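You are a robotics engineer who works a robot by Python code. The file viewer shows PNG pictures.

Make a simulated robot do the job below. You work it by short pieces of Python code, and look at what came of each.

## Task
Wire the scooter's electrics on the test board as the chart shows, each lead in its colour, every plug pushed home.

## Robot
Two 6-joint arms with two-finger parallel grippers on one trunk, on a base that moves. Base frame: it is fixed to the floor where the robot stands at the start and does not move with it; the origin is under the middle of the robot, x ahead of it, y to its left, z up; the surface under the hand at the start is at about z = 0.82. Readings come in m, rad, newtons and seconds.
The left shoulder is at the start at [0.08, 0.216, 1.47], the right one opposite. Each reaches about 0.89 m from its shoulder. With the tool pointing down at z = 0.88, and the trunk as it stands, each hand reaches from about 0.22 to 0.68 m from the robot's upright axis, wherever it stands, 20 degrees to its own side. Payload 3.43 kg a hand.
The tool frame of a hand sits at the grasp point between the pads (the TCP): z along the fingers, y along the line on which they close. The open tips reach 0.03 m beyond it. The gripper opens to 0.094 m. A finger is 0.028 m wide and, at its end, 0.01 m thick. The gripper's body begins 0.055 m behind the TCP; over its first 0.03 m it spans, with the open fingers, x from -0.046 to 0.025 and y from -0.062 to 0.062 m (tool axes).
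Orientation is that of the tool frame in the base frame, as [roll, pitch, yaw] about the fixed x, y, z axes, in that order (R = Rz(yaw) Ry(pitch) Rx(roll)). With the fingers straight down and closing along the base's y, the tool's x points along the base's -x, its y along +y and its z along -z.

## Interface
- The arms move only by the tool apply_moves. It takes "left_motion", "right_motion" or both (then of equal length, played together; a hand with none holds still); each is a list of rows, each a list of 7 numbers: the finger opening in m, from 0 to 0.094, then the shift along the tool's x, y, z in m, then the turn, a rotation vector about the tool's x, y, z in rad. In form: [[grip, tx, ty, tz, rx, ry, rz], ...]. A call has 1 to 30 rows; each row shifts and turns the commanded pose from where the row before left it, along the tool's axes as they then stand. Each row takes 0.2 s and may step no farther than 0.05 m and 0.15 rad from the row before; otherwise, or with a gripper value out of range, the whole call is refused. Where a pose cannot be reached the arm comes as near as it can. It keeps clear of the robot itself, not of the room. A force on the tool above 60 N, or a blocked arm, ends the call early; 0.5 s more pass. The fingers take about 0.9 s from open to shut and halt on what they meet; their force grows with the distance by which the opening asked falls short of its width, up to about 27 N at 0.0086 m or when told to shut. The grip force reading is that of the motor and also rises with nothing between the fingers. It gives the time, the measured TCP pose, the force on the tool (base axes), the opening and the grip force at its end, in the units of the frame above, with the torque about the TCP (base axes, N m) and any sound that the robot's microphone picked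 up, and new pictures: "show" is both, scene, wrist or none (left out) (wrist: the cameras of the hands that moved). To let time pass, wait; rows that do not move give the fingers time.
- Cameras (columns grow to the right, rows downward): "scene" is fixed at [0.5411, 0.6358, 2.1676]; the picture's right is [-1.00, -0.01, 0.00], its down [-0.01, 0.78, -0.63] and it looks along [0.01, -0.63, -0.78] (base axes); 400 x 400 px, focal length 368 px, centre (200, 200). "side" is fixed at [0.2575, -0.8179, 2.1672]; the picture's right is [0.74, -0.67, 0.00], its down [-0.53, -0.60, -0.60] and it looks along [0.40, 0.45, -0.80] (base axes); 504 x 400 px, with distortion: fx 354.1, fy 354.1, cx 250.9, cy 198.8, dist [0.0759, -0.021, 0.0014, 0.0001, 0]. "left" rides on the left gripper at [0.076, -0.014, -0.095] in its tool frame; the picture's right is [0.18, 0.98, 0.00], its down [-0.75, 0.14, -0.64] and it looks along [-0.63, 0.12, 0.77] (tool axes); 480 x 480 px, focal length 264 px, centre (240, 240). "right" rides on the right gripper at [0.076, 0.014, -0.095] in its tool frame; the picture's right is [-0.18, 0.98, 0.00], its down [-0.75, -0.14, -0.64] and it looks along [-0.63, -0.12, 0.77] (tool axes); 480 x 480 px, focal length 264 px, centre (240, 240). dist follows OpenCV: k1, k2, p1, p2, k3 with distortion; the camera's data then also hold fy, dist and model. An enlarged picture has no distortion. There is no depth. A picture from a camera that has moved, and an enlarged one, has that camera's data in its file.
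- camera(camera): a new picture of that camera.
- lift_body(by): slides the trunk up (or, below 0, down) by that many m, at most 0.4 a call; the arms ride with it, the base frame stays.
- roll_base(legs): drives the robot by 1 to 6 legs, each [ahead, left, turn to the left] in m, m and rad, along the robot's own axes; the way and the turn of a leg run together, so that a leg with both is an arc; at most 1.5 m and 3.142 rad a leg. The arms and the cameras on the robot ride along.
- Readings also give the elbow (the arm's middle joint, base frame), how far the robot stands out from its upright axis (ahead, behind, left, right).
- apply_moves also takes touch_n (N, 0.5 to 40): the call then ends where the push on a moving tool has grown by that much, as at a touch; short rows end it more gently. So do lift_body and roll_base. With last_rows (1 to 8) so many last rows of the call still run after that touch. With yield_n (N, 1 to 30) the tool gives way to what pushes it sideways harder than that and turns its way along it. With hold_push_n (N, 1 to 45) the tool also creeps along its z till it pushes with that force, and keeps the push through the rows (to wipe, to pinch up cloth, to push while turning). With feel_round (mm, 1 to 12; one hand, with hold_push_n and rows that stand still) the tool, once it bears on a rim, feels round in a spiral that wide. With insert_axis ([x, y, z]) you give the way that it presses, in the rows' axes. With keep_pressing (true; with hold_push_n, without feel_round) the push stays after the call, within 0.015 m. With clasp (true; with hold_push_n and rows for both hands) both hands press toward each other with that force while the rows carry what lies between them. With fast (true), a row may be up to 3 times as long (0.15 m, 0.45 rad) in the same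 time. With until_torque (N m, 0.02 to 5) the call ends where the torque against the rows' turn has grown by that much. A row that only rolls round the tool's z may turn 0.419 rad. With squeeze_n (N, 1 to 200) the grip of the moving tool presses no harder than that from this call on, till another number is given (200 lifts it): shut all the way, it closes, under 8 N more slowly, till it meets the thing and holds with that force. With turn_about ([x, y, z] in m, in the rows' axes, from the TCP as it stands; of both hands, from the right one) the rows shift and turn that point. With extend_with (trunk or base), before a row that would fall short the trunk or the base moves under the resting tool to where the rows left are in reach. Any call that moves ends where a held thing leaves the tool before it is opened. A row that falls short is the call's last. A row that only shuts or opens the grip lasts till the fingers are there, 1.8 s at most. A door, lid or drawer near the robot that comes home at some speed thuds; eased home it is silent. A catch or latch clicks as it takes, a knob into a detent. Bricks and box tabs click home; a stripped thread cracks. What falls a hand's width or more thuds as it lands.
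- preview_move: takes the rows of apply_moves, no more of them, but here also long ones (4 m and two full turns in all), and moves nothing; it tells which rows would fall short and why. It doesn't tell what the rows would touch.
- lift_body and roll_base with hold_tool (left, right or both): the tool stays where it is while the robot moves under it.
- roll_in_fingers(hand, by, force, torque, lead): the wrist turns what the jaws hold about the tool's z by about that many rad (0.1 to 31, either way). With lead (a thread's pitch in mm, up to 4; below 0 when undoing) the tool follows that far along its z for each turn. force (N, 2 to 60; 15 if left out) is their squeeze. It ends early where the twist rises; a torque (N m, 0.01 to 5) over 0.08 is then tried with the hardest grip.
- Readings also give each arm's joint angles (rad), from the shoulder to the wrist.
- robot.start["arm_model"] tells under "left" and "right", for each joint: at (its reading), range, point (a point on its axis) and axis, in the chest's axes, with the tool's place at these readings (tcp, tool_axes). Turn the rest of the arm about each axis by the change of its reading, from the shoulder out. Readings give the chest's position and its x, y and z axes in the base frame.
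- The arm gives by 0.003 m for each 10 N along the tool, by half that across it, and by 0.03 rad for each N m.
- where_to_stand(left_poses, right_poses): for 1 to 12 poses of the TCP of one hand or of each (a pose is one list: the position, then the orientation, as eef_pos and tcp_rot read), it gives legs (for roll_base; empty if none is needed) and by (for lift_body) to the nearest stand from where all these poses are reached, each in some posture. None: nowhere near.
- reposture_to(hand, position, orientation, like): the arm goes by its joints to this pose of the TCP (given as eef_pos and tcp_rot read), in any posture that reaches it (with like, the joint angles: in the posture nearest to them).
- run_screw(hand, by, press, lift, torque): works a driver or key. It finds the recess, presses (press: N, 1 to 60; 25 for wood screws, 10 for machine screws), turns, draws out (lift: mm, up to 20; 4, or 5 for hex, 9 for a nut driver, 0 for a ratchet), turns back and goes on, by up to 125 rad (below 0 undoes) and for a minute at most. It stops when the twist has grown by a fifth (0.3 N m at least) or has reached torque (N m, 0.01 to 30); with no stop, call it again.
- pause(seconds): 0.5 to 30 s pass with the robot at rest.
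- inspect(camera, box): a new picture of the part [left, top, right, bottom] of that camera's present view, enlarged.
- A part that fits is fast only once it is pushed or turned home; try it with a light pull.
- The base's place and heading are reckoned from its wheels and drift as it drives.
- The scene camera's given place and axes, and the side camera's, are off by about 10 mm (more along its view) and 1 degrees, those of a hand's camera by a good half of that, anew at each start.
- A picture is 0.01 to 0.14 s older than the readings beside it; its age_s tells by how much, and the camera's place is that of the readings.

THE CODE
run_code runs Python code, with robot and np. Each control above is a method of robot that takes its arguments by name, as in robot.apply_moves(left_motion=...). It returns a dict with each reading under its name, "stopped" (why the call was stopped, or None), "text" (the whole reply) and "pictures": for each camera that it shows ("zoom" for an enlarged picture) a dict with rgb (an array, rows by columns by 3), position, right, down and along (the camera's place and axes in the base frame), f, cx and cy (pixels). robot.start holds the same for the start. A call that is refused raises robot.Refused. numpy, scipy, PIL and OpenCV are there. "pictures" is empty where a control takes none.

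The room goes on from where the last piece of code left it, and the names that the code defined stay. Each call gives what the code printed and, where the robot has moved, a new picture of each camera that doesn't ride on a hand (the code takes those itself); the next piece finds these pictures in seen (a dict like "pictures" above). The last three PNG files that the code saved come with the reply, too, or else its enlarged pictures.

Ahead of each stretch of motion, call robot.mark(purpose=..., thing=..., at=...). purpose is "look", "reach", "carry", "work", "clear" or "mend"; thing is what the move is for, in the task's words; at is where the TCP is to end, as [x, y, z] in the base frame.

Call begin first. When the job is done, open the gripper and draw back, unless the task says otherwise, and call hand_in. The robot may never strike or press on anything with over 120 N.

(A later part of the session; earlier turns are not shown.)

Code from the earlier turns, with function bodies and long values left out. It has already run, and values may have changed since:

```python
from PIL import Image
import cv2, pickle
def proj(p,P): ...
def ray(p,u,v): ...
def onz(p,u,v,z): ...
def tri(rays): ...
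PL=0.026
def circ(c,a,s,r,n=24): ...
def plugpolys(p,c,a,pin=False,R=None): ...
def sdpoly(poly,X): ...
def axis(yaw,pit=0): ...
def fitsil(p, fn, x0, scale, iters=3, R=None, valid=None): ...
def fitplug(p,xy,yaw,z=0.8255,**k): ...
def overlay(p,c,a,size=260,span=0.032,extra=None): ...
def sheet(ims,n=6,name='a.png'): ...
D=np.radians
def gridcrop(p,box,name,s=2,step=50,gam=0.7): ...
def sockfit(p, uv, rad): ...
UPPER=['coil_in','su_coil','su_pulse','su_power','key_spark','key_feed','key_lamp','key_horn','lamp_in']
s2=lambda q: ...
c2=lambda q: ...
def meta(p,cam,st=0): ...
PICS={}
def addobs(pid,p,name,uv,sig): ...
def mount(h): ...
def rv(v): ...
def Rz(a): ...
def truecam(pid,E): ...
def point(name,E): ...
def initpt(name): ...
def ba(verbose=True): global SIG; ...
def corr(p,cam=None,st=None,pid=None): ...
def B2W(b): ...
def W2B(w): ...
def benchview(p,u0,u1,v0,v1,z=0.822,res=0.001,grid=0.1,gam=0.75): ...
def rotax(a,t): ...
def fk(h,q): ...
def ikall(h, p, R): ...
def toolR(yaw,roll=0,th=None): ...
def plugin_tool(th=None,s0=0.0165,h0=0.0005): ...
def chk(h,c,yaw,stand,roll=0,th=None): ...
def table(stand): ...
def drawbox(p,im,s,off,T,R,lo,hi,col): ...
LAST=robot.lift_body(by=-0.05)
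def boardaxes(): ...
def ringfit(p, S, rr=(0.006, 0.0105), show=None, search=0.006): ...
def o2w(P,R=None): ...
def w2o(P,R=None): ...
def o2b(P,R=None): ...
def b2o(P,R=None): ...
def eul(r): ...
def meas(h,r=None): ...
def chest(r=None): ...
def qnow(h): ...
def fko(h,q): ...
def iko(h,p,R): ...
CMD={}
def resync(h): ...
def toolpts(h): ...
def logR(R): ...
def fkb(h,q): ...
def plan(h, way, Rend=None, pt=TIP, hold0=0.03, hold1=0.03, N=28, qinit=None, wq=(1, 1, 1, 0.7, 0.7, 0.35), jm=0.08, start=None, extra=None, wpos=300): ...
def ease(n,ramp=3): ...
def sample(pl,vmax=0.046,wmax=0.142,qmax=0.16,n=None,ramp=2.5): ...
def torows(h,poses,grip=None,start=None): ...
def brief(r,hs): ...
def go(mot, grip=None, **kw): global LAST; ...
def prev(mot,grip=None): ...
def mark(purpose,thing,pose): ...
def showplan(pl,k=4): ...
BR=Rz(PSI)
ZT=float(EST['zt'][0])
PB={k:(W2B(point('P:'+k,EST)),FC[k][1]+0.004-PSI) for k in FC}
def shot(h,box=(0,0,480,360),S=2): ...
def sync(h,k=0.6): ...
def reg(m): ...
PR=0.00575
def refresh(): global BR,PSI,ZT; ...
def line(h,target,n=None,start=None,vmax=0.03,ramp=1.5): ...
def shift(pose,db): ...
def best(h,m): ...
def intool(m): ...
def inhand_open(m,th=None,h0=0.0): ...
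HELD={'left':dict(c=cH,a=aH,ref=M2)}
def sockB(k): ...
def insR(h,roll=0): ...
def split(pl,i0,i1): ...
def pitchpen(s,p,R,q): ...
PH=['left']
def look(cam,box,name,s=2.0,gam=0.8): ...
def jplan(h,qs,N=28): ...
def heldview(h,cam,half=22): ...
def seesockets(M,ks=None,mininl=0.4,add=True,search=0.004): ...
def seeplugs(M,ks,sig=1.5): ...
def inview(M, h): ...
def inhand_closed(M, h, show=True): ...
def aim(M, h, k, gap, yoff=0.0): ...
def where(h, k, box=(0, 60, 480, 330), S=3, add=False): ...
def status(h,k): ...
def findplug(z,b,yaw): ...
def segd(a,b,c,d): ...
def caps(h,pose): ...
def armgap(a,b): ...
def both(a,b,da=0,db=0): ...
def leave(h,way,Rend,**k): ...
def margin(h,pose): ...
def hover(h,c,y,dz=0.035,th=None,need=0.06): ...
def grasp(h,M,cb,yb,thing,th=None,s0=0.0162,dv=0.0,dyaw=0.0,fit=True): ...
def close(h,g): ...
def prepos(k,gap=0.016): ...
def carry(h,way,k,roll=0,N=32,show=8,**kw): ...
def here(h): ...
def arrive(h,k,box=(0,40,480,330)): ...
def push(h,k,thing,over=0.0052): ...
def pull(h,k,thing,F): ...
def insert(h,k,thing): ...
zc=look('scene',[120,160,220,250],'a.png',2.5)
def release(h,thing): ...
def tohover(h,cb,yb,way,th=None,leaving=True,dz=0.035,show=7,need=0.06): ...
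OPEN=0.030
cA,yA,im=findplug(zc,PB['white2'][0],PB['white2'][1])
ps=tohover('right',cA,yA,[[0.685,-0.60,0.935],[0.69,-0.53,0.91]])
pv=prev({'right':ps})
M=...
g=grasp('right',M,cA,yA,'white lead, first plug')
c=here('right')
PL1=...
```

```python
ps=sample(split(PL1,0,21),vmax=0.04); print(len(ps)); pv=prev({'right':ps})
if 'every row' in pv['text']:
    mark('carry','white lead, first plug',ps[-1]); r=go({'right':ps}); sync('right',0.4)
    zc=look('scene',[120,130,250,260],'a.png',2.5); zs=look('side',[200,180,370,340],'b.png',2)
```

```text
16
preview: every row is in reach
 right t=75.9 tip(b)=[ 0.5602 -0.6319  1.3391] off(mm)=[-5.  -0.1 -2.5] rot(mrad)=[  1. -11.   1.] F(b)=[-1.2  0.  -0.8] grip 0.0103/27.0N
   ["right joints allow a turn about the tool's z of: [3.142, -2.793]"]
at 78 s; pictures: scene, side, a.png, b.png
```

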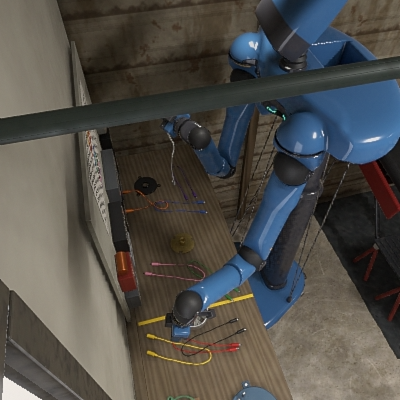

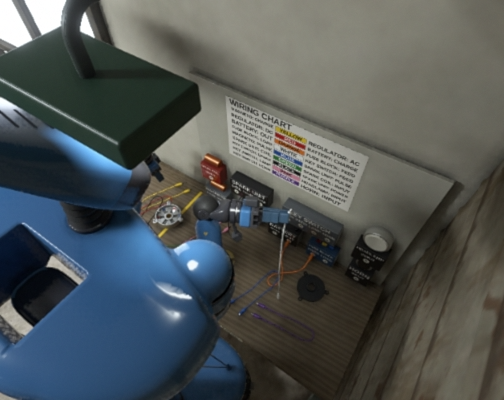

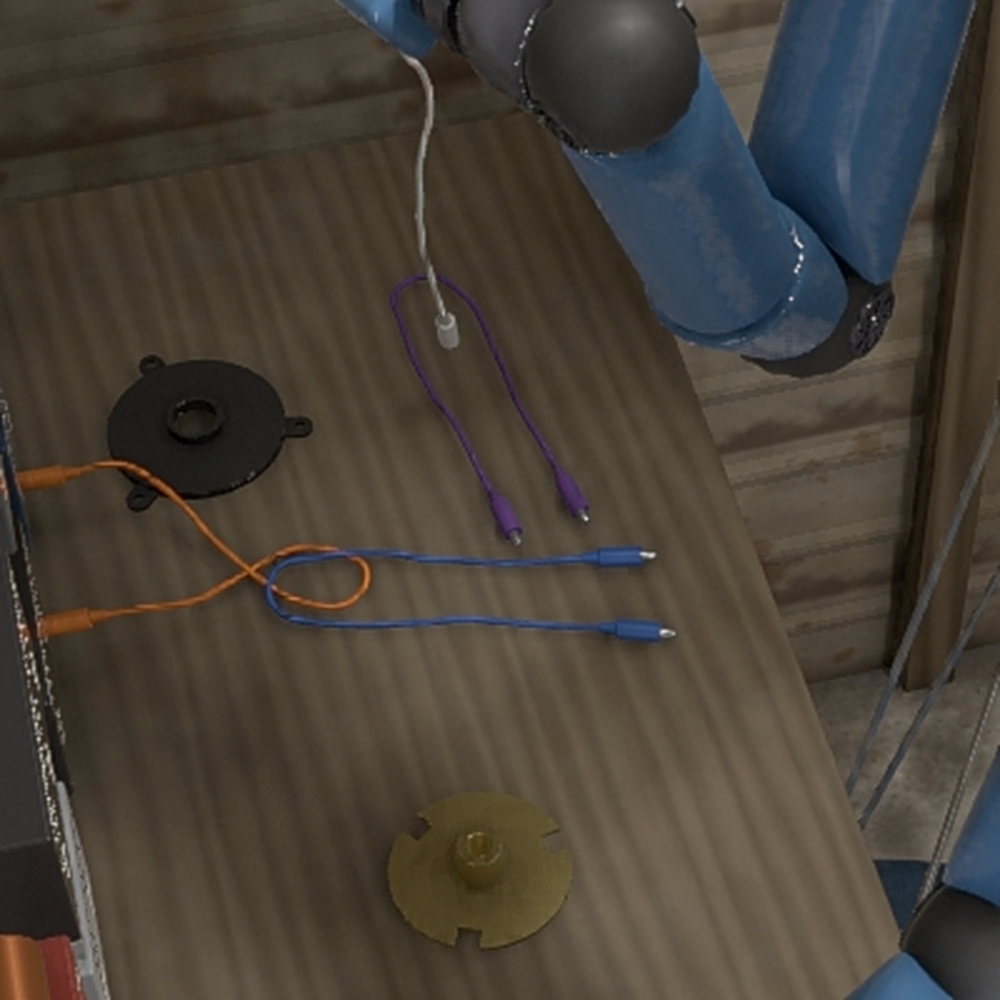

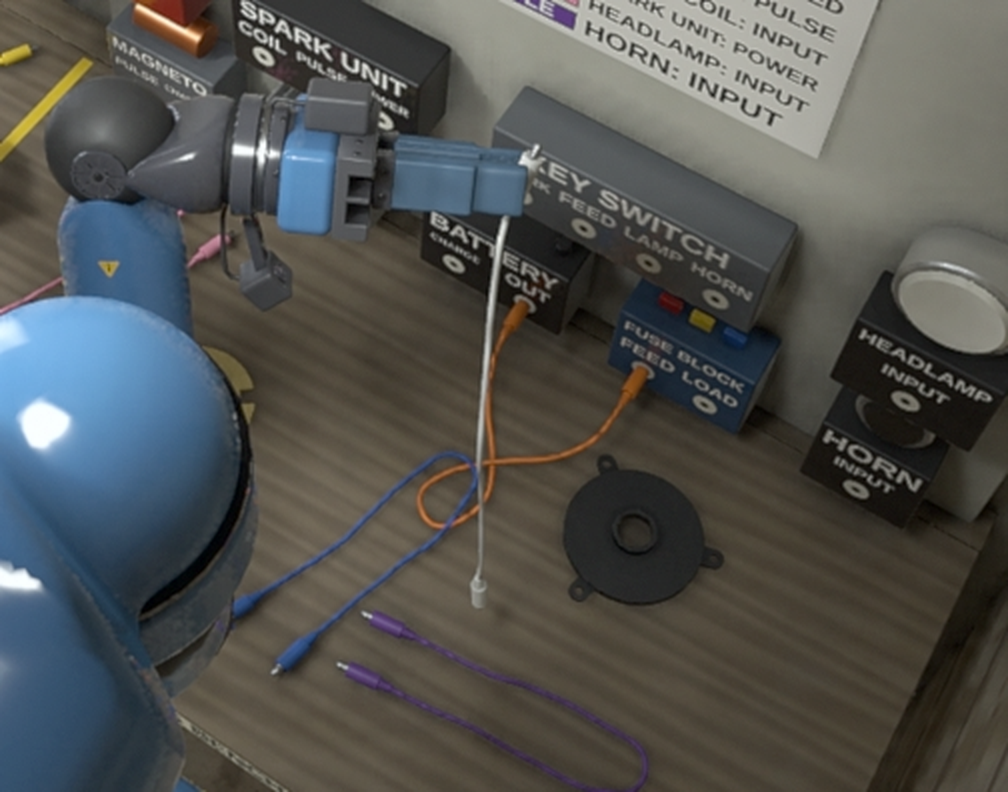

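```python
P,e=tri([ray(zc,448/2.5,332/2.5),ray(zs,478/2,595/2)]); print(W2B(P),e,here('right'))
PL2=carry('right',[[0.60,-0.55,1.355],[0.645,-0.49,1.34],[0.655,-0.48,1.29],[0.655,-0.52,1.21],[0.66,-0.66,1.05],[0.675,-0.73,0.94]],'fuse_load',N=36,show=4,wpos=100,hold0=0)
ps=sample(PL2,vmax=0.033,ramp=4); print(len(ps)); pv=prev({'right':ps})
```

```text
[ 0.4894 -0.675   0.9324] [np.float64(0.0010824865314364358), np.float64(0.0010824865314367554)] [ 0.565  -0.6307  1.3439]
plan right: len 0.75 err 0.001 jm 0.07 end q [ 0.29  0.24  1.5   0.09 -1.45 -0.32]
   tip [ 0.563 -0.632  1.341] z [ 0.47 -0.88 -0.03] x [-0.5  -0.24 -0.83] q [-0.69  0.22  2.49 -1.73 -1.67 -0.16] elb [ 0.32 -0.53  1.07]
   tip [ 0.596 -0.557  1.351] z [ 0.7  -0.71 -0.06] x [-0.4  -0.32 -0.86] q [-0.84  0.29  2.48 -1.58 -1.64 -0.16] elb [ 0.33 -0.5   1.08]
   tip [ 0.643 -0.492  1.336] z [ 0.84 -0.52 -0.14] x [-0.38 -0.4  -0.84] q [-0.85  0.33  2.41 -1.34 -1.62 -0.17] elb [ 0.34 -0.49  1.09]
   tip [ 0.653 -0.49   1.258] z [ 0.81 -0.47 -0.35] x [-0.55 -0.41 -0.73] q [-0.79  0.27  2.37 -1.15 -1.75 -0.18] elb [ 0.33 -0.51  1.08]
   tip [ 0.652 -0.535  1.189] z [ 0.68 -0.52 -0.53] x [-0.73 -0.34 -0.6 ] q [-0.64  0.2   2.33 -1.01 -1.86 -0.19] elb [ 0.32 -0.54  1.07]
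   tip [ 0.653 -0.59   1.127] z [ 0.51 -0.54 -0.66] x [-0.85 -0.25 -0.45] q [-0.45  0.16  2.27 -0.86 -1.92 -0.2 ] elb [ 0.32 -0.56  1.07]
   tip [ 0.655 -0.646  1.067] z [ 0.35 -0.52 -0.78] x [-0.93 -0.16 -0.32] q [-0.24  0.14  2.16 -0.67 -1.92 -0.21] elb [ 0.32 -0.58  1.07]
   tip [ 0.66  -0.697  1.002] z [ 0.23 -0.42 -0.88] x [-0.97 -0.07 -0.22] q [-0.02  0.14  2.01 -0.45 -1.86 -0.22] elb [ 0.32 -0.6   1.07]
   tip [ 0.673 -0.732  0.929] z [ 0.19 -0.23 -0.95] x [-0.98 -0.03 -0.19] q [ 0.17  0.17  1.79 -0.19 -1.72 -0.25] elb [ 0.33 -0.62  1.07]
   tip [ 0.72  -0.737  0.866] z [ 0.29  0.   -0.96] x [-0.96 -0.   -0.29] q [ 0.29  0.24  1.5   0.09 -1.45 -0.32] elb [ 0.35 -0.64  1.08]
25
preview: every row is in reach
at 81 s; pictures: scene, side
```

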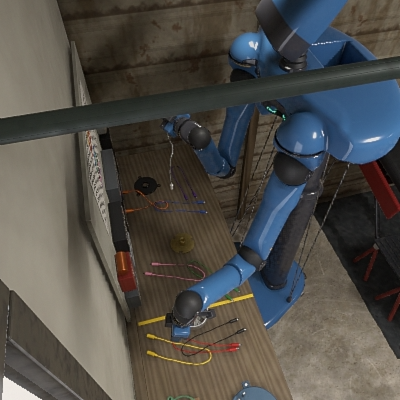

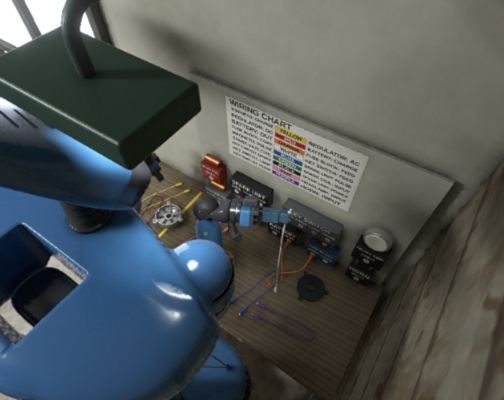

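```python
zc=look('scene',[140,150,206,216],'a.png',1.5); zs=look('side',[236,255,320,321],'b.png',1.5)
print(LAST['time'])
```

```text
75.9
at 81 s; pictures: a.png, b.png
```

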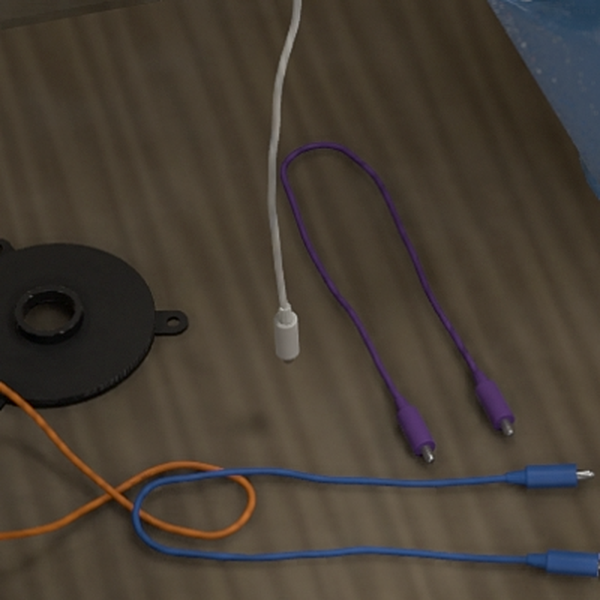

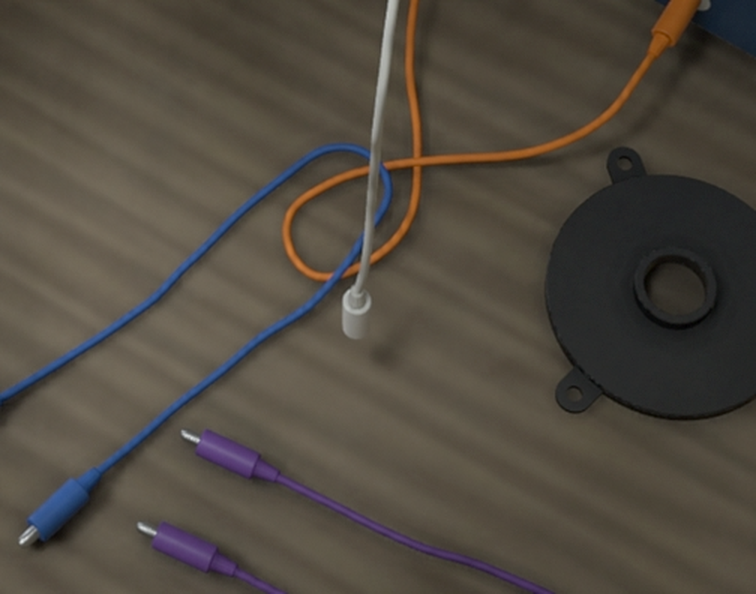

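```python
P,e=tri([ray(zc,287/1.5,336/1.5),ray(zs,356/1.5,314/1.5)]); print(W2B(P),e,here('right'))
drop=here('right')[2]-(W2B(P)[2]-0.022); zt=ZT+drop; print('touchdown at',zt)
PL2=carry('right',[[0.60,-0.55,1.355],[0.645,-0.475,zt+0.04],[0.655,-0.455,zt-0.005],[0.657,-0.50,zt-0.08],[0.66,-0.66,1.05],[0.675,-0.73,0.94]],'fuse_load',N=36,show=6,wpos=100,hold0=0)
ps=sample(PL2,vmax=0.033,ramp=4); print(len(ps)); pv=prev({'right':ps})
if 'every row' in pv['text'] and len(ps)<=30:
    mark('carry','white lead, first plug',ps[-1]); r=go({'right':ps}); M=arrive('right','fuse_load')
    zc=look('scene',[120,160,220,260],'b.png',2.5)
```

```text
[ 0.5302 -0.6371  0.8898] [np.float64(8.988313011202596e-05), np.float64(8.988313011191952e-05)] [ 0.565  -0.6307  1.3439]
touchdown at 1.2956088461818245
plan right: len 0.78 err 0.000 jm 0.07 end q [ 0.29  0.24  1.5   0.09 -1.45 -0.32]
   tip [ 0.563 -0.632  1.341] z [ 0.47 -0.88 -0.03] x [-0.5  -0.24 -0.83] q [-0.69  0.22  2.49 -1.73 -1.67 -0.16] elb [ 0.32 -0.53  1.07]
   tip [ 0.619 -0.517  1.348] z [ 0.8  -0.59 -0.1 ] x [-0.37 -0.36 -0.86] q [-0.86  0.32  2.46 -1.45 -1.63 -0.17] elb [ 0.33 -0.49  1.09]
   tip [ 0.654 -0.465  1.261] z [ 0.85 -0.4  -0.35] x [-0.51 -0.44 -0.74] q [-0.82  0.27  2.37 -1.11 -1.73 -0.18] elb [ 0.33 -0.5   1.08]
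   tip [ 0.655 -0.547  1.162] z [ 0.63 -0.49 -0.6 ] x [-0.77 -0.33 -0.54] q [-0.57  0.18  2.32 -0.91 -1.89 -0.19] elb [ 0.32 -0.55  1.07]
   tip [ 0.656 -0.64   1.073] z [ 0.38 -0.51 -0.78] x [-0.93 -0.17 -0.34] q [-0.25  0.14  2.18 -0.66 -1.92 -0.21] elb [ 0.32 -0.58  1.07]
   tip [ 0.665 -0.718  0.972] z [ 0.2  -0.34 -0.92] x [-0.98 -0.04 -0.2 ] q [ 0.08  0.15  1.92 -0.33 -1.81 -0.23] elb [ 0.32 -0.61  1.07]
   tip [ 0.72  -0.737  0.866] z [ 0.29  0.   -0.96] x [-0.96 -0.   -0.29] q [ 0.29  0.24  1.5   0.09 -1.45 -0.32] elb [ 0.35 -0.64  1.08]
26
preview: every row is in reach
 right t=86.8 tip(b)=[ 0.7182 -0.7375  0.8654] off(mm)=[-1.7 -0.7 -1. ] rot(mrad)=[ 2. -5. -0.] F(b)=[0.2 0.6 0.3] grip 0.0103/26.6N
   ["right joints allow a turn about the tool's z of: [3.316, -2.618]"]
   fuse_feed [-0.    0.16 -1.2 ] r 10.12 seen 0.72
   horn_in [-0.   -1.49 -1.22] r 10.19 seen 1.00
slip [-0.26  0.18] shoulder-socket [-16.93  -0.51  -0.15] axis [1.    0.001 0.005] sig [0.4  0.4  0.36]
at 87 s; pictures: scene, side, a.png, b.png
```

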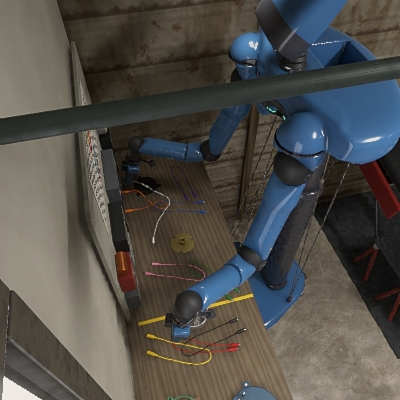

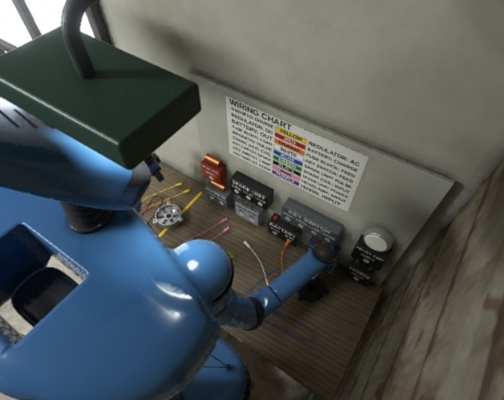

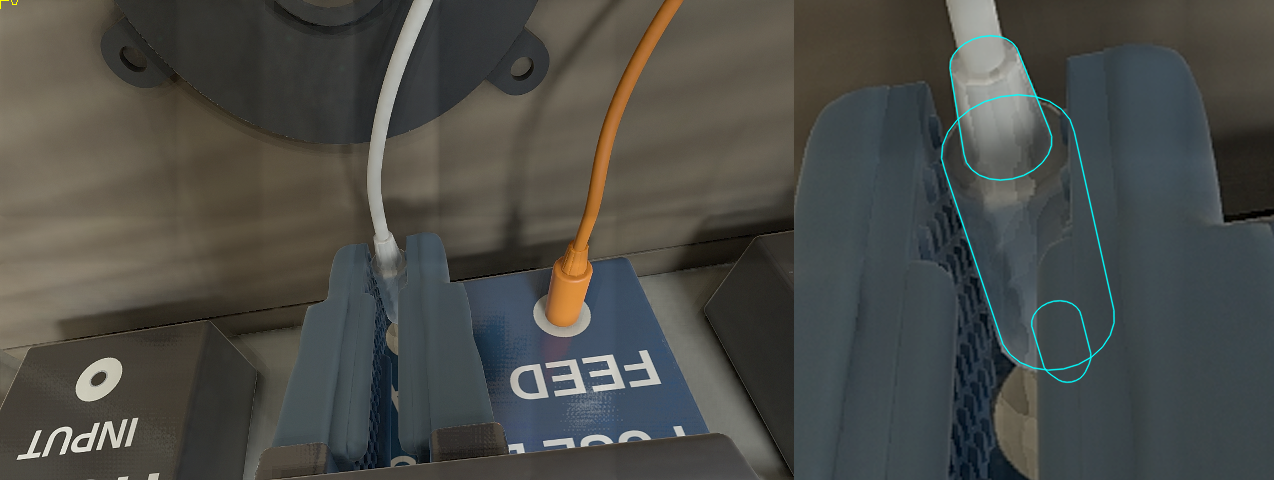

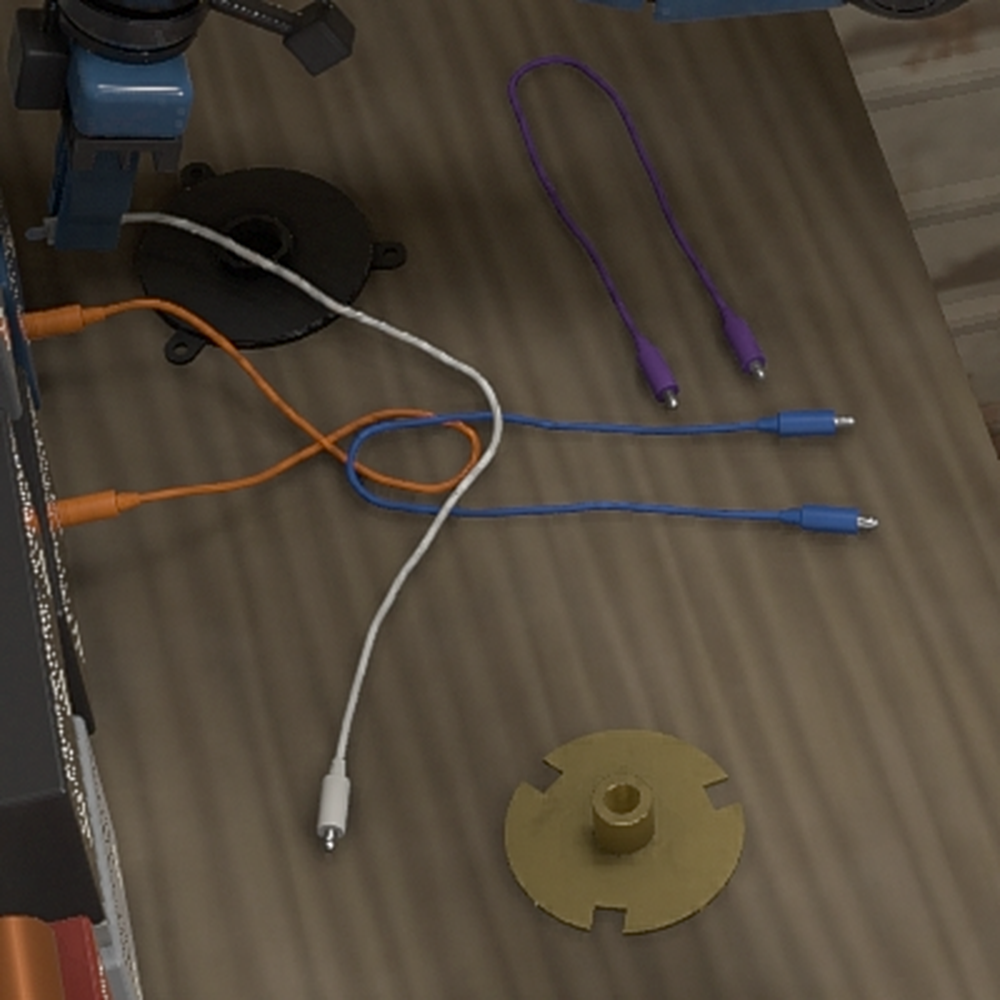

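```python
def pull(h,k,thing,F):
    T=shift(CMD[h],[(F[0]-4.6)/2300,np.clip(F[1]/4000,-0.001,0.001),np.clip(F[2]/5000,-0.001,0.001)]); mark('work',thing+': light pull',T)
    r=go({h:line(h,T,n=3)+[T,T]}); M,im,d=status(h,k); F=W2B(r[h+'_contact_force']); return F,d
insert('right','fuse_load','white lead, first plug into FUSE BLOCK: LOAD')
zc=look('scene',[120,190,186,256],'a.png',2)
b0=W2B(onz(zc,0,0,ZT+PR))
Image.fromarray(benchview(zc,0.52,0.76,-0.56,-0.32,res=0.0004,grid=0.05)).save('c.png')
```

```text
right t=89.3 tip(b)=[ 0.7364 -0.7354  0.8673] off(mm)=[-3.3  0.9  1.4] rot(mrad)=[ 7. 13.  4.] F(b)=[-10.1   1.3   0.4] grip 0.0103/27.3N
   ["right joints allow a turn about the tool's z of: [3.316, -2.618]", 'heard: snap']
   horn_in [-0.    0.79  0.82] r 10.07 seen 1.00
slip [-0.65  0.08] shoulder-socket (mm) [-0.67  0.27  0.27]
 right t=90.3 tip(b)=[ 0.7365 -0.7355  0.8671] off(mm)=[2.8 0.6 1. ] rot(mrad)=[2. 2. 1.] F(b)=[ 2.4 -0.8 -4.1] grip 0.0103/27.4N
   ["right joints allow a turn about the tool's z of: [3.316, -2.618]"]
   horn_in [0.   0.67 0.88] r 10.07 seen 1.00
slip [-0.53  0.1 ] shoulder-socket (mm) [-0.5   0.35 -0.02]
HOLDS
at 90 s; pictures: scene, side, b.png, a.png, c.png
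```

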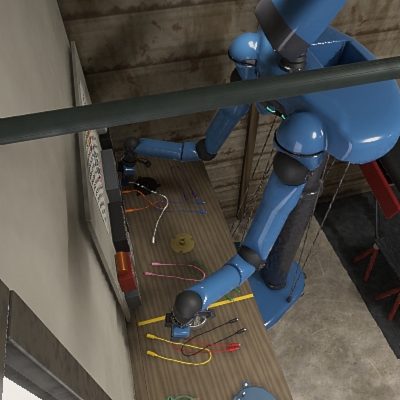

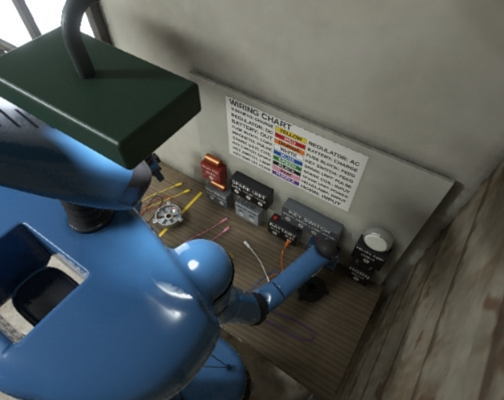

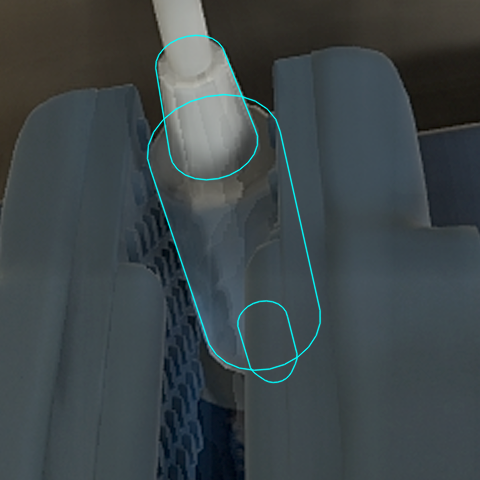

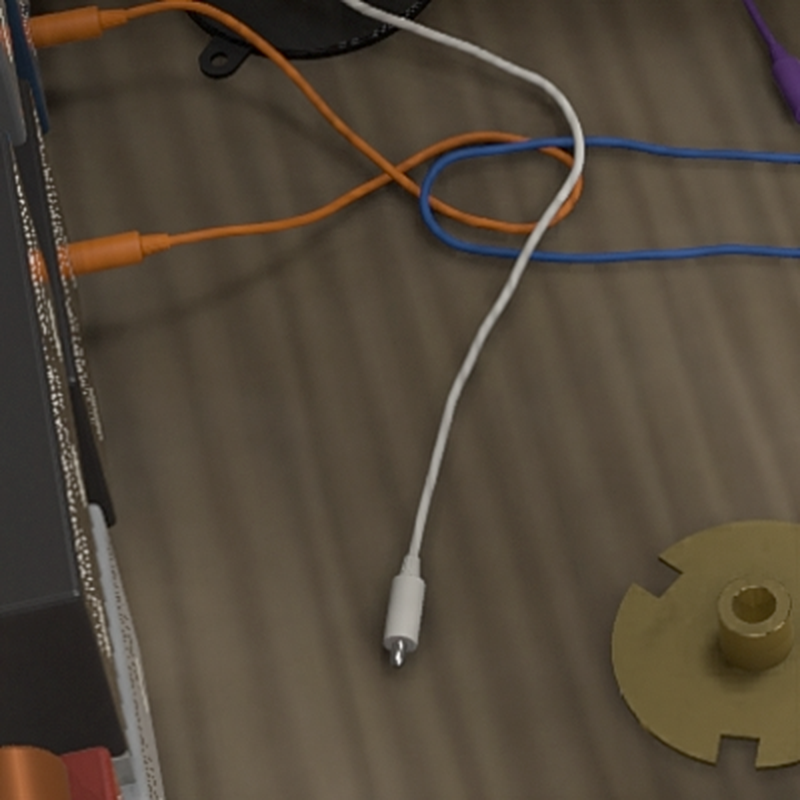

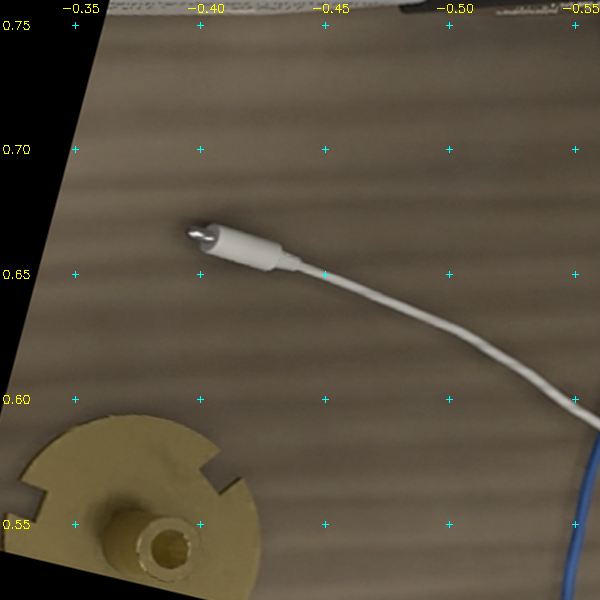

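```python
def pick(h,cb,yb,way,thing,prevthing=None,th=None,leaving=True,other=None,**gk):
    global M,g
    ps=tohover(h,cb,yb,way,th=th,leaving=leaving,show=0); print(len(ps)); pv=prev({h:ps})
    assert 'every row' in pv['text'] and len(ps)<=30
    if prevthing: release(h,prevthing)
    mark('reach',thing,ps[-1]); r=go({h:ps},grip={h:OPEN}); sync(h); assert not r['stopped']
    return take(h,cb,yb,thing,th=th,**gk)
def take(h,cb,yb,thing,th=None,**gk):
    global M,g
    M=shot(h,(0,0,480,360),3); gridcrop(M,(0,0,1440,1080),'b.png',0.6,1000)
    out,ims=seesockets(M)
    if out: reg(M); ba(False); refresh()
    g=grasp(h,M,cb,yb,thing,th=th,**gk)
    if abs(g['x'][0])<0.0022: close(h,g); return True
    sheet(g['ims'],2,'a.png'); return False
cB,yB,im=findplug(zc,(0.661,-0.415),D(73)); print(cB,np.degrees(yB))
pick('right',cB,yB,[[0.675,-0.63,0.94],[0.66,-0.47,0.92]],'white lead, second plug','white lead, first plug')
```

```text
[ 0.6607 -0.4146  0.8252] 73.2454436233362
plan right: len 0.42 err 0.000 jm 0.08 end q [-0.29  0.18  1.56  0.25 -1.57 -0.99]
14
preview: every row is in reach
 right t=91.5 tip(b)=[ 0.7351 -0.7367  0.8677] off(mm)=[ 1.3 -0.6  1.6] rot(mrad)=[2. 0. 1.] F(b)=[ 0.3  0.3 -0.7] grip 0.0304/0.1N
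   ["right joints allow a turn about the tool's z of: [3.316, -2.618]"]
 right t=94.8 tip(b)=[ 0.6596 -0.4219  0.8612] off(mm)=[ 1.  -0.7  2.6] rot(mrad)=[-2.  5. -0.] F(b)=[-0.1  0.5  0.2] grip 0.0304/0.0N
   ["right joints allow a turn about the tool's z of: [3.84, -1.92]"]
plug [ 0.6612 -0.4141  0.8252] 73.3 moved [0.5 0.6 0. ] 0.0
margin 0.553
 right t=97.6 tip(b)=[ 0.6611 -0.4162  0.8251] off(mm)=[0.6 0.7 5.5] rot(mrad)=[-3. -2. -2.] F(b)=[ 0.1 -0.   0.9] grip 0.0305/0.3N
   ["right joints allow a turn about the tool's z of: [4.014, -1.92]", "stopped in row 12 (right hand): the force on the tool changed by as much as was asked; the commanded pose now lies on the row's line, as far along as the tool got"]
corner above bench (mm) 0.6
seat [ 0.39 -0.18  0.21]
 right t=98.3 tip(b)=[ 0.6609 -0.4161  0.8251] off(mm)=[-0.2  0.1  0. ] rot(mrad)=[1. 2. 1.] F(b)=[-1.  -0.5  2.7] grip 0.0103/26.9N
   ["right joints allow a turn about the tool's z of: [4.014, -1.92]"]
after closing [-1.    0.08]
at 98 s; pictures: scene, side, b.png, a.png
```

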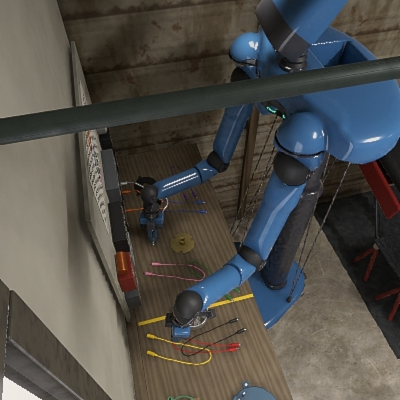

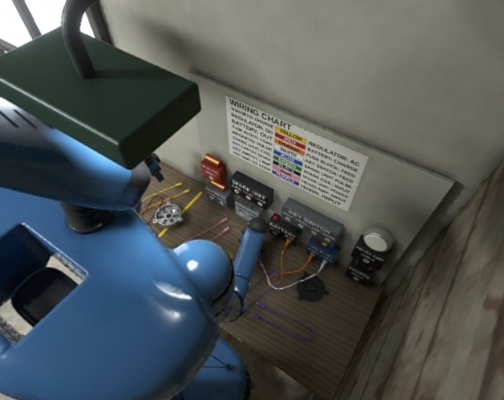

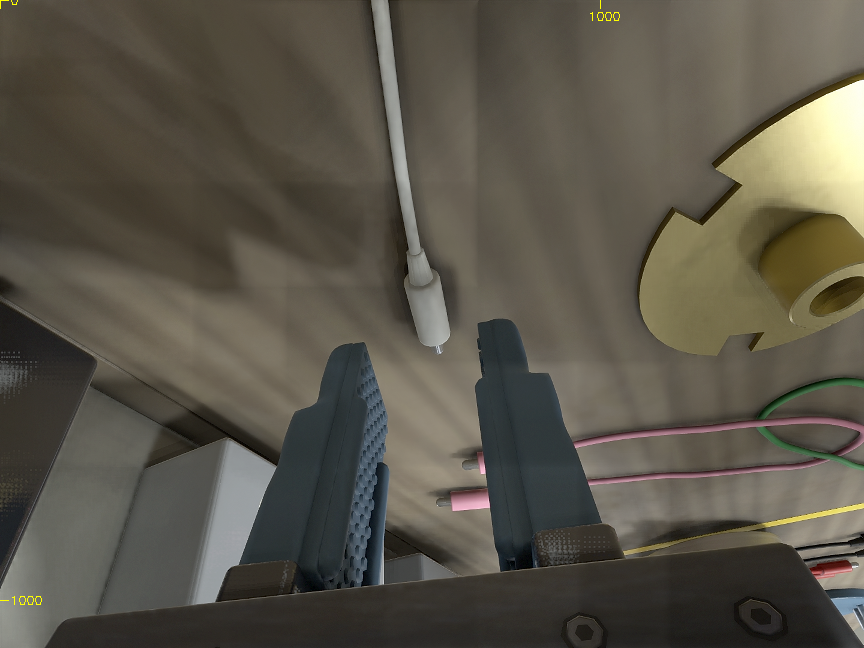

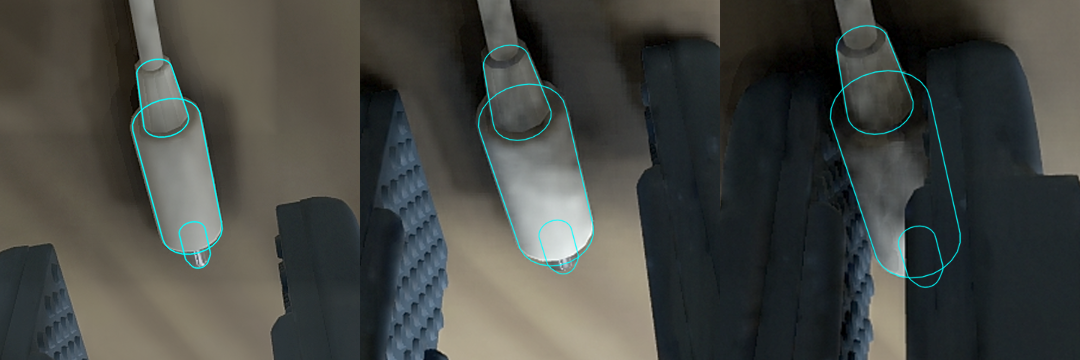

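```python
def prepos(k,gap=0.016): return sockB(k)-[PL/2+gap,0,0]
def carry(h,way,k,roll=0,N=32,show=8,lead=None,**kw):
    PH[0]=h; P=prepos(k); lead=lead if lead is not None else ([-0.025,0,-0.004] if k in UPPER else [-0.025,0,0.012])
    pl=plan(h,list(way)+[P+lead,P],insR(h,roll),pt=HELD[h]['c'],N=N,extra=pitchpen,hold1=0.02,**kw)
    if show: showplan(pl,show)
    return pl
def bring(h,pl,k,thing,**sk):
    global M
    ps=sample(pl,**sk); print(len(ps)); pv=prev({h:ps}); assert 'every row' in pv['text'] and len(ps)<=30
    mark('carry',thing,ps[-1]); r=go({h:ps}); assert not r['stopped']; M=arrive(h,k)
c=here('right'); pl=carry('right',[c+[0,-0.003,0.035],[0.655,-0.50,0.96],[0.665,-0.585,1.005]],'key_feed',hold0=0.015)
bring('right',pl,'key_feed','white lead, second plug')
```

```text
plan right: len 0.33 err 0.000 jm 0.07 end q [-0.01  0.29  1.91  0.01 -1.9  -0.01]
   tip [ 0.661 -0.416  0.825] z [ 0.09  0.28 -0.96] x [-0.28 -0.92 -0.29] q [-0.3   0.19  1.43  0.25 -1.46 -1.  ] elb [ 0.33 -0.57  1.07]
   tip [ 0.658 -0.44   0.902] z [ 0.12  0.26 -0.96] x [-0.45 -0.84 -0.29] q [-0.26  0.16  1.71  0.23 -1.69 -0.79] elb [ 0.33 -0.58  1.07]
   tip [ 0.653 -0.501  0.958] z [ 0.19  0.19 -0.96] x [-0.74 -0.62 -0.26] q [-0.17  0.13  1.94  0.17 -1.85 -0.49] elb [ 0.31 -0.59  1.07]
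   tip [ 0.658 -0.572  0.997] z [ 0.28  0.07 -0.96] x [-0.93 -0.23 -0.28] q [-0.05  0.13  2.07  0.06 -1.92 -0.19] elb [ 0.32 -0.6   1.07]
   tip [ 0.72  -0.606  1.017] z [ 0.29 -0.   -0.96] x [-0.96 -0.   -0.29] q [-0.01  0.29  1.91  0.01 -1.9  -0.01] elb [ 0.37 -0.6   1.08]
12
preview: every row is in reach
 right t=101.2 tip(b)=[ 0.721  -0.6079  1.0163] off(mm)=[ 0.7 -2.2 -0.6] rot(mrad)=[2. 1. 1.] F(b)=[ 0.4 -0.3 -0.1] grip 0.0106/27.0N
   ["right joints allow a turn about the tool's z of: [2.967, -2.967]"]
   bat_charge [ 0.   -0.96  2.38] r 10.11 seen 0.97
   bat_out [-0.   -0.48  2.45] r 10.07 seen 0.78
   key_spark [-0.   -0.35  1.09] r 10.09 seen 1.00
   key_lamp [-0.    0.1   1.11] r 10.02 seen 0.78
   key_horn [0.   0.26 1.13] r 10.06 seen 1.00
   fuse_feed [-0.   -0.15  2.3 ] r 10.05 seen 0.78
   fuse_load [-0.    0.08  2.25] r 10.08 seen 0.73
slip [-1.73  0.32] shoulder-socket [-17.75  -2.76  -2.09] axis [ 1.     0.002 -0.002] sig [0.37 0.36 0.38]
at 102 s; pictures: scene, side, a.png
```

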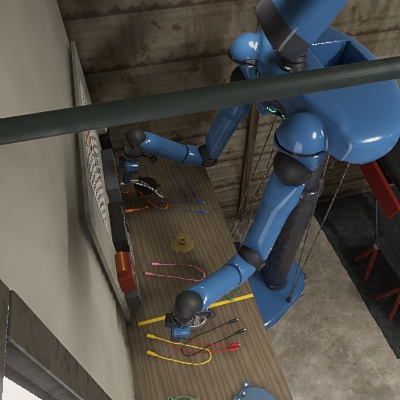

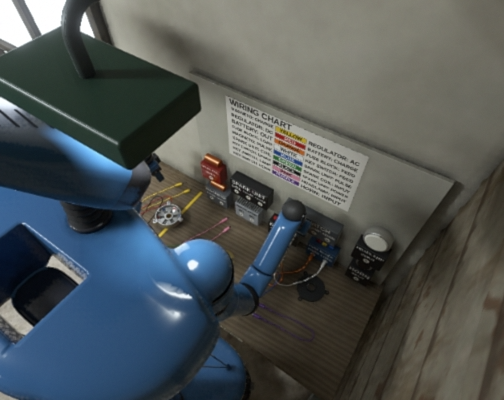

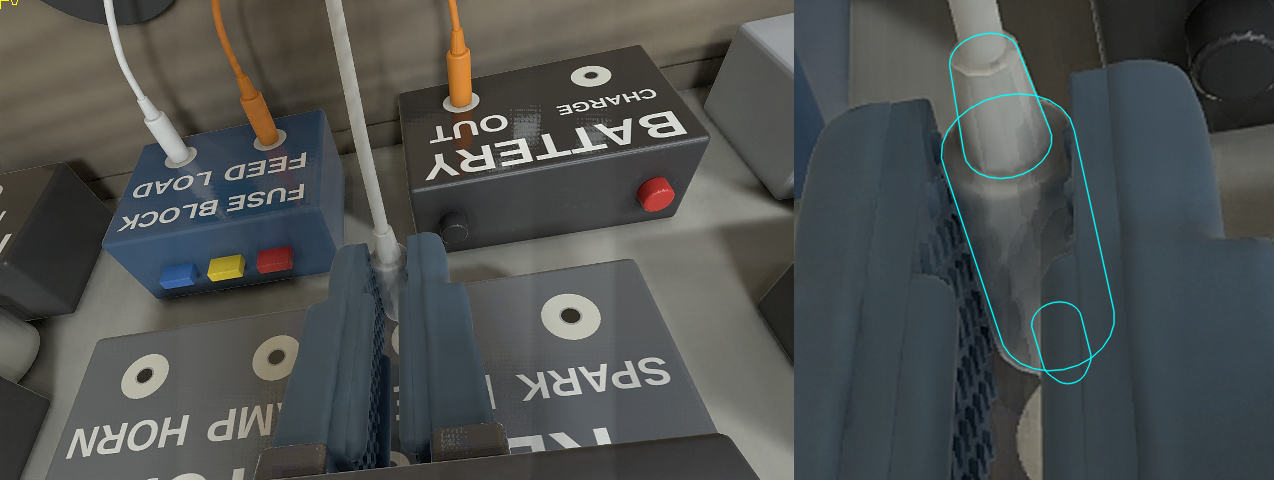

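```python
def heldview(h,cam,half=22,span=0.04):
    H=HELD[h]
    if 'M' in H and H['M']['pid'] in PICS and H.get('t')==LAST['time']: pb,Rb=inview(H['M'],h); p,R=B2W(pb),BR@Rb
    else: p,R=o2w(*meas(h))
    c=p+R@H['c']; a=R@H['a']
    full=corr(dict(seen[cam],cam=cam)); q=proj(full,c); w=half*(1.26 if cam=='side' else 1)*1.5; hh=half*1.5
    zs_=[robot.inspect(camera=cam,box=[int(q[0]-w),int(q[1]-hh),int(q[0]+w),int(q[1]+hh)])['pictures']['zoom'] for i in range(3)]
    z=dict(zs_[0],cam=cam); z['rgb']=np.mean([x['rgb'] for x in zs_],0).astype(np.uint8); z=corr(z)
    im=overlay(z,c,a,size=600,span=span); q0=proj(z,c); s=600/(2*span*z['f']/((c-z['position'])@z['along']))
    for sg in(1,):
        y=sg*(LAST[h+'_grip_width']/2+0.010); F=np.array([[0.014,y,0],[0.014,y,0.03],[-0.014,y,0.03],[-0.014,y,0]])@R.T+p
        cv2.polylines(im,[((proj(z,F)-q0)*s+300).astype(np.int32)],False,(255,0,0),1,cv2.LINE_AA)
    return im
HELD['right']['t']=LAST['time']
a=heldview('right','scene'); b=heldview('right','side'); sheet([a,b],2,'b.png')
H=HELD['right']; z=shot('right',(200,130,280,210),6); z2=shot('right',(200,170,280,250),6)
sheet([overlay(intool(H['M']),H['c'],H['a'],size=600,span=0.022),overlay(intool(H['ref']),H['c'],H['a'],size=600,span=0.022)],2,'c.png')
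```

```text
at 102 s; pictures: b.png, c.png
```

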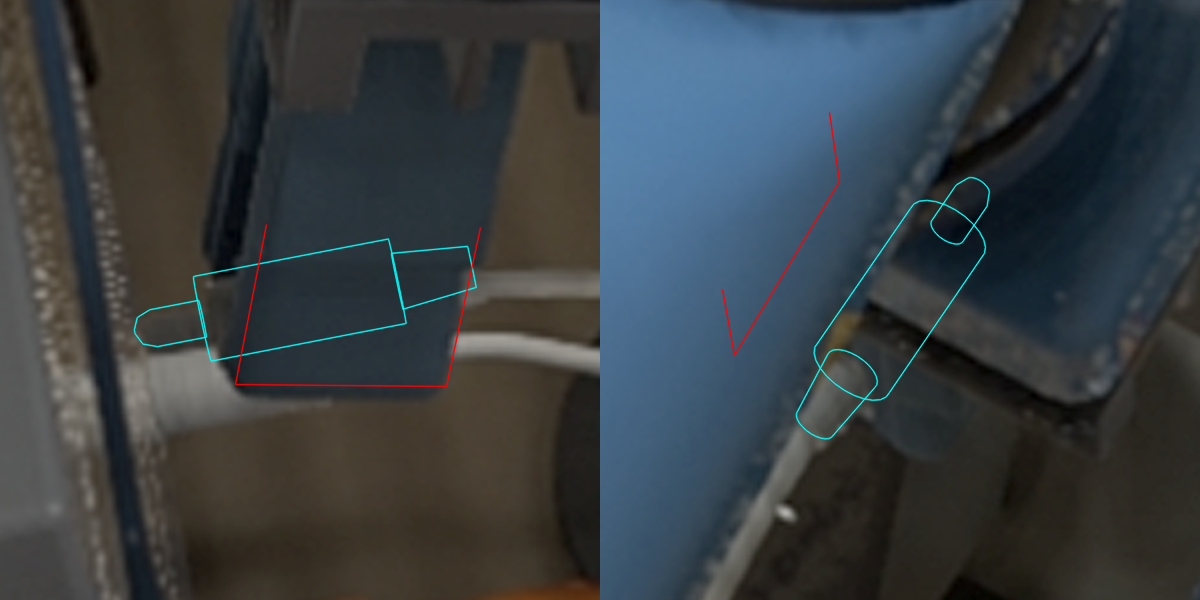

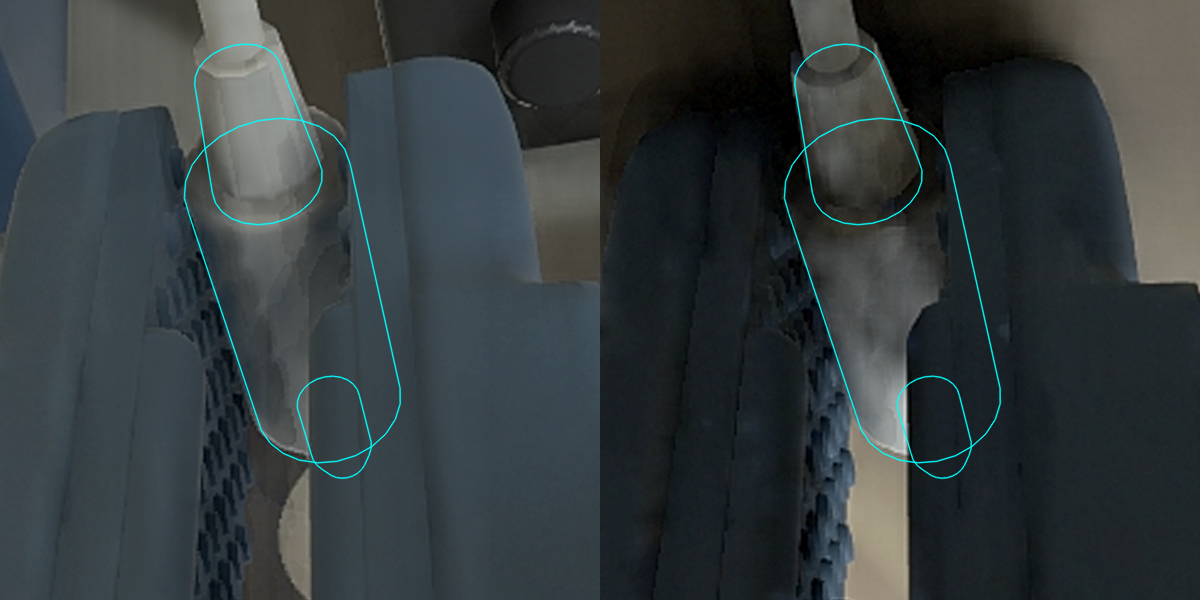

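```python
insert('right','key_feed','white lead, second plug into KEY SWITCH: FEED')
zc=look('scene',[120,150,220,250],'a.png',2.5)
```

```text
right t=103.9 tip(b)=[ 0.7328 -0.6045  1.0176] off(mm)=[-7.7 -0.4 -1. ] rot(mrad)=[ 5. 16. -0.] F(b)=[-10.6  -0.5  -1.7] grip 0.0106/27.3N
   ["right joints allow a turn about the tool's z of: [2.967, -2.967]"]
   bat_charge [-0.    0.77 -1.75] r 10.22 seen 0.97
   key_spark [-0.    0.42 -1.24] r 10.19 seen 1.00
   key_lamp [ 0.   -0.15 -1.3 ] r 10.10 seen 1.00
   key_horn [-0.   -0.36 -1.33] r 10.14 seen 1.00
slip [-1.81  0.25] shoulder-socket (mm) [-4.64  0.56  0.33]
NO SNAP
at 104 s; pictures: scene, side, b.png, a.png
```

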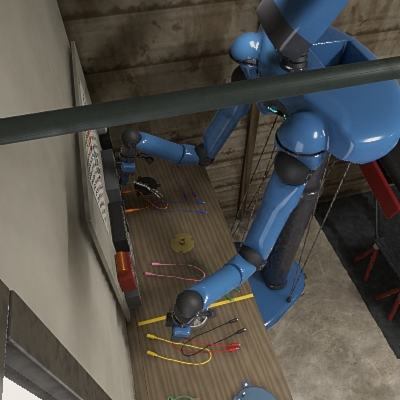

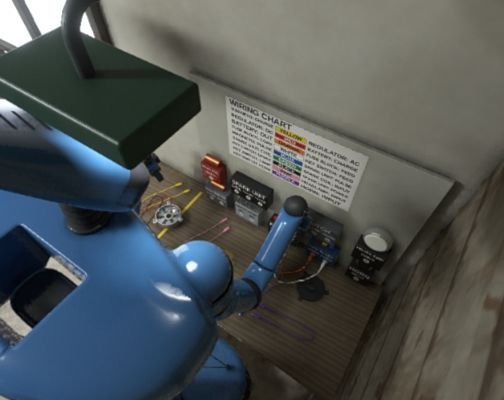

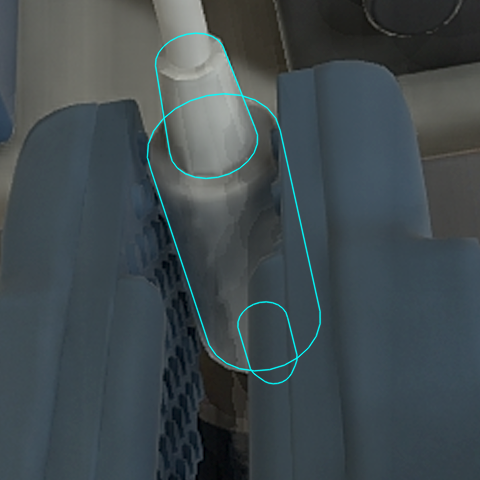

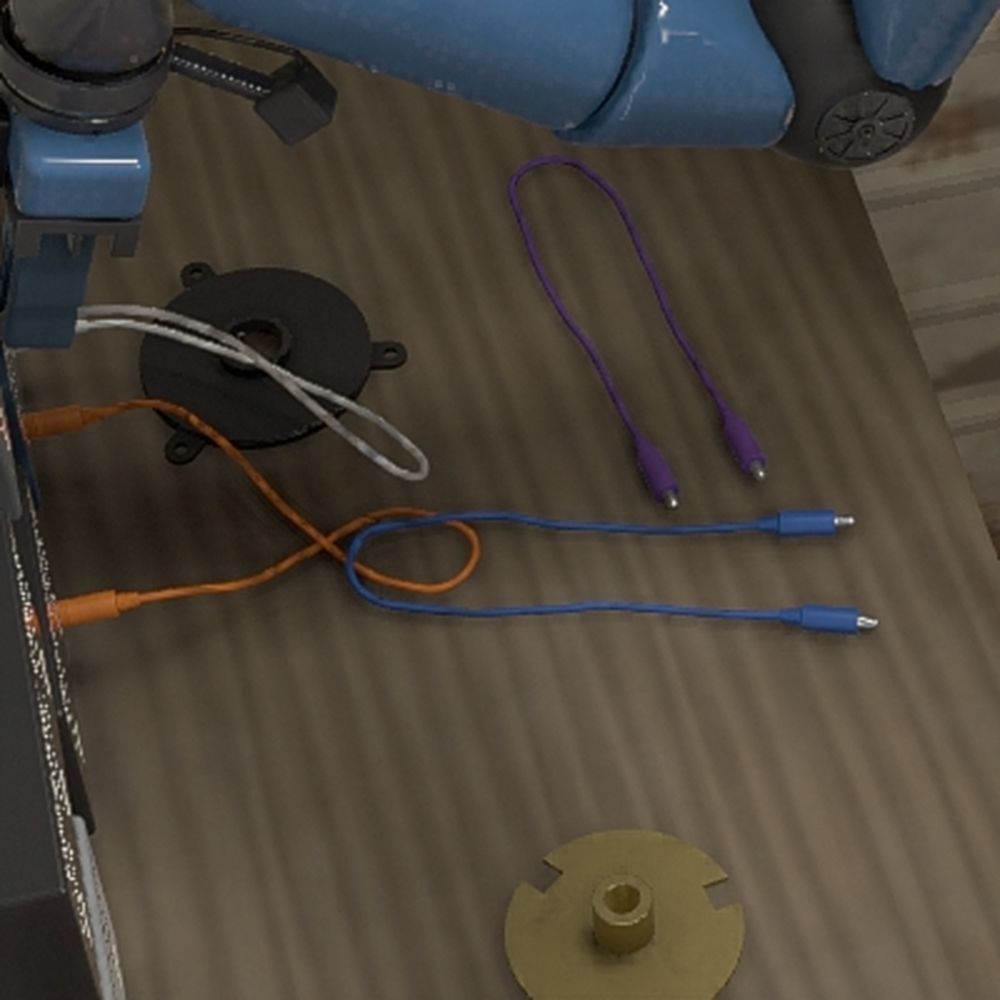

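```python
def more(h,k,thing,d=0.0045):
    T=CMD[h]; ps=[shift(T,[d*i/3,0,0]) for i in range(1,4)]; mark('work',thing,ps[-1])
    r=go({h:ps+[ps[-1]]},touch_n=9.0); F=W2B(r[h+'_contact_force']); M,im,dd=status(h,k); Image.fromarray(im).save('b.png')
    return 'snap' in r['text'],F,dd,r
snap,F,d,r=more('right','key_feed','white lead, second plug into KEY SWITCH: FEED')
```

```text
right t=105.1 tip(b)=[ 0.7395 -0.6046  1.0175] off(mm)=[-5.5 -0.5 -1.1] rot(mrad)=[ 4. 17.  0.] F(b)=[-12.9  -1.7  -1. ] grip 0.0106/27.1N
   ["right joints allow a turn about the tool's z of: [2.967, -2.967]", 'heard: snap']
   bat_charge [0.   0.47 0.37] r 10.17 seen 0.97
   key_spark [0.   0.51 0.15] r 10.13 seen 1.00
   key_lamp [0.   0.64 0.21] r 10.04 seen 1.00
   key_horn [0.   0.8  0.24] r 10.08 seen 1.00
slip [-1.83  0.25] shoulder-socket (mm) [-0.23  0.52  0.35]
at 105 s; pictures: scene, side, b.png
```

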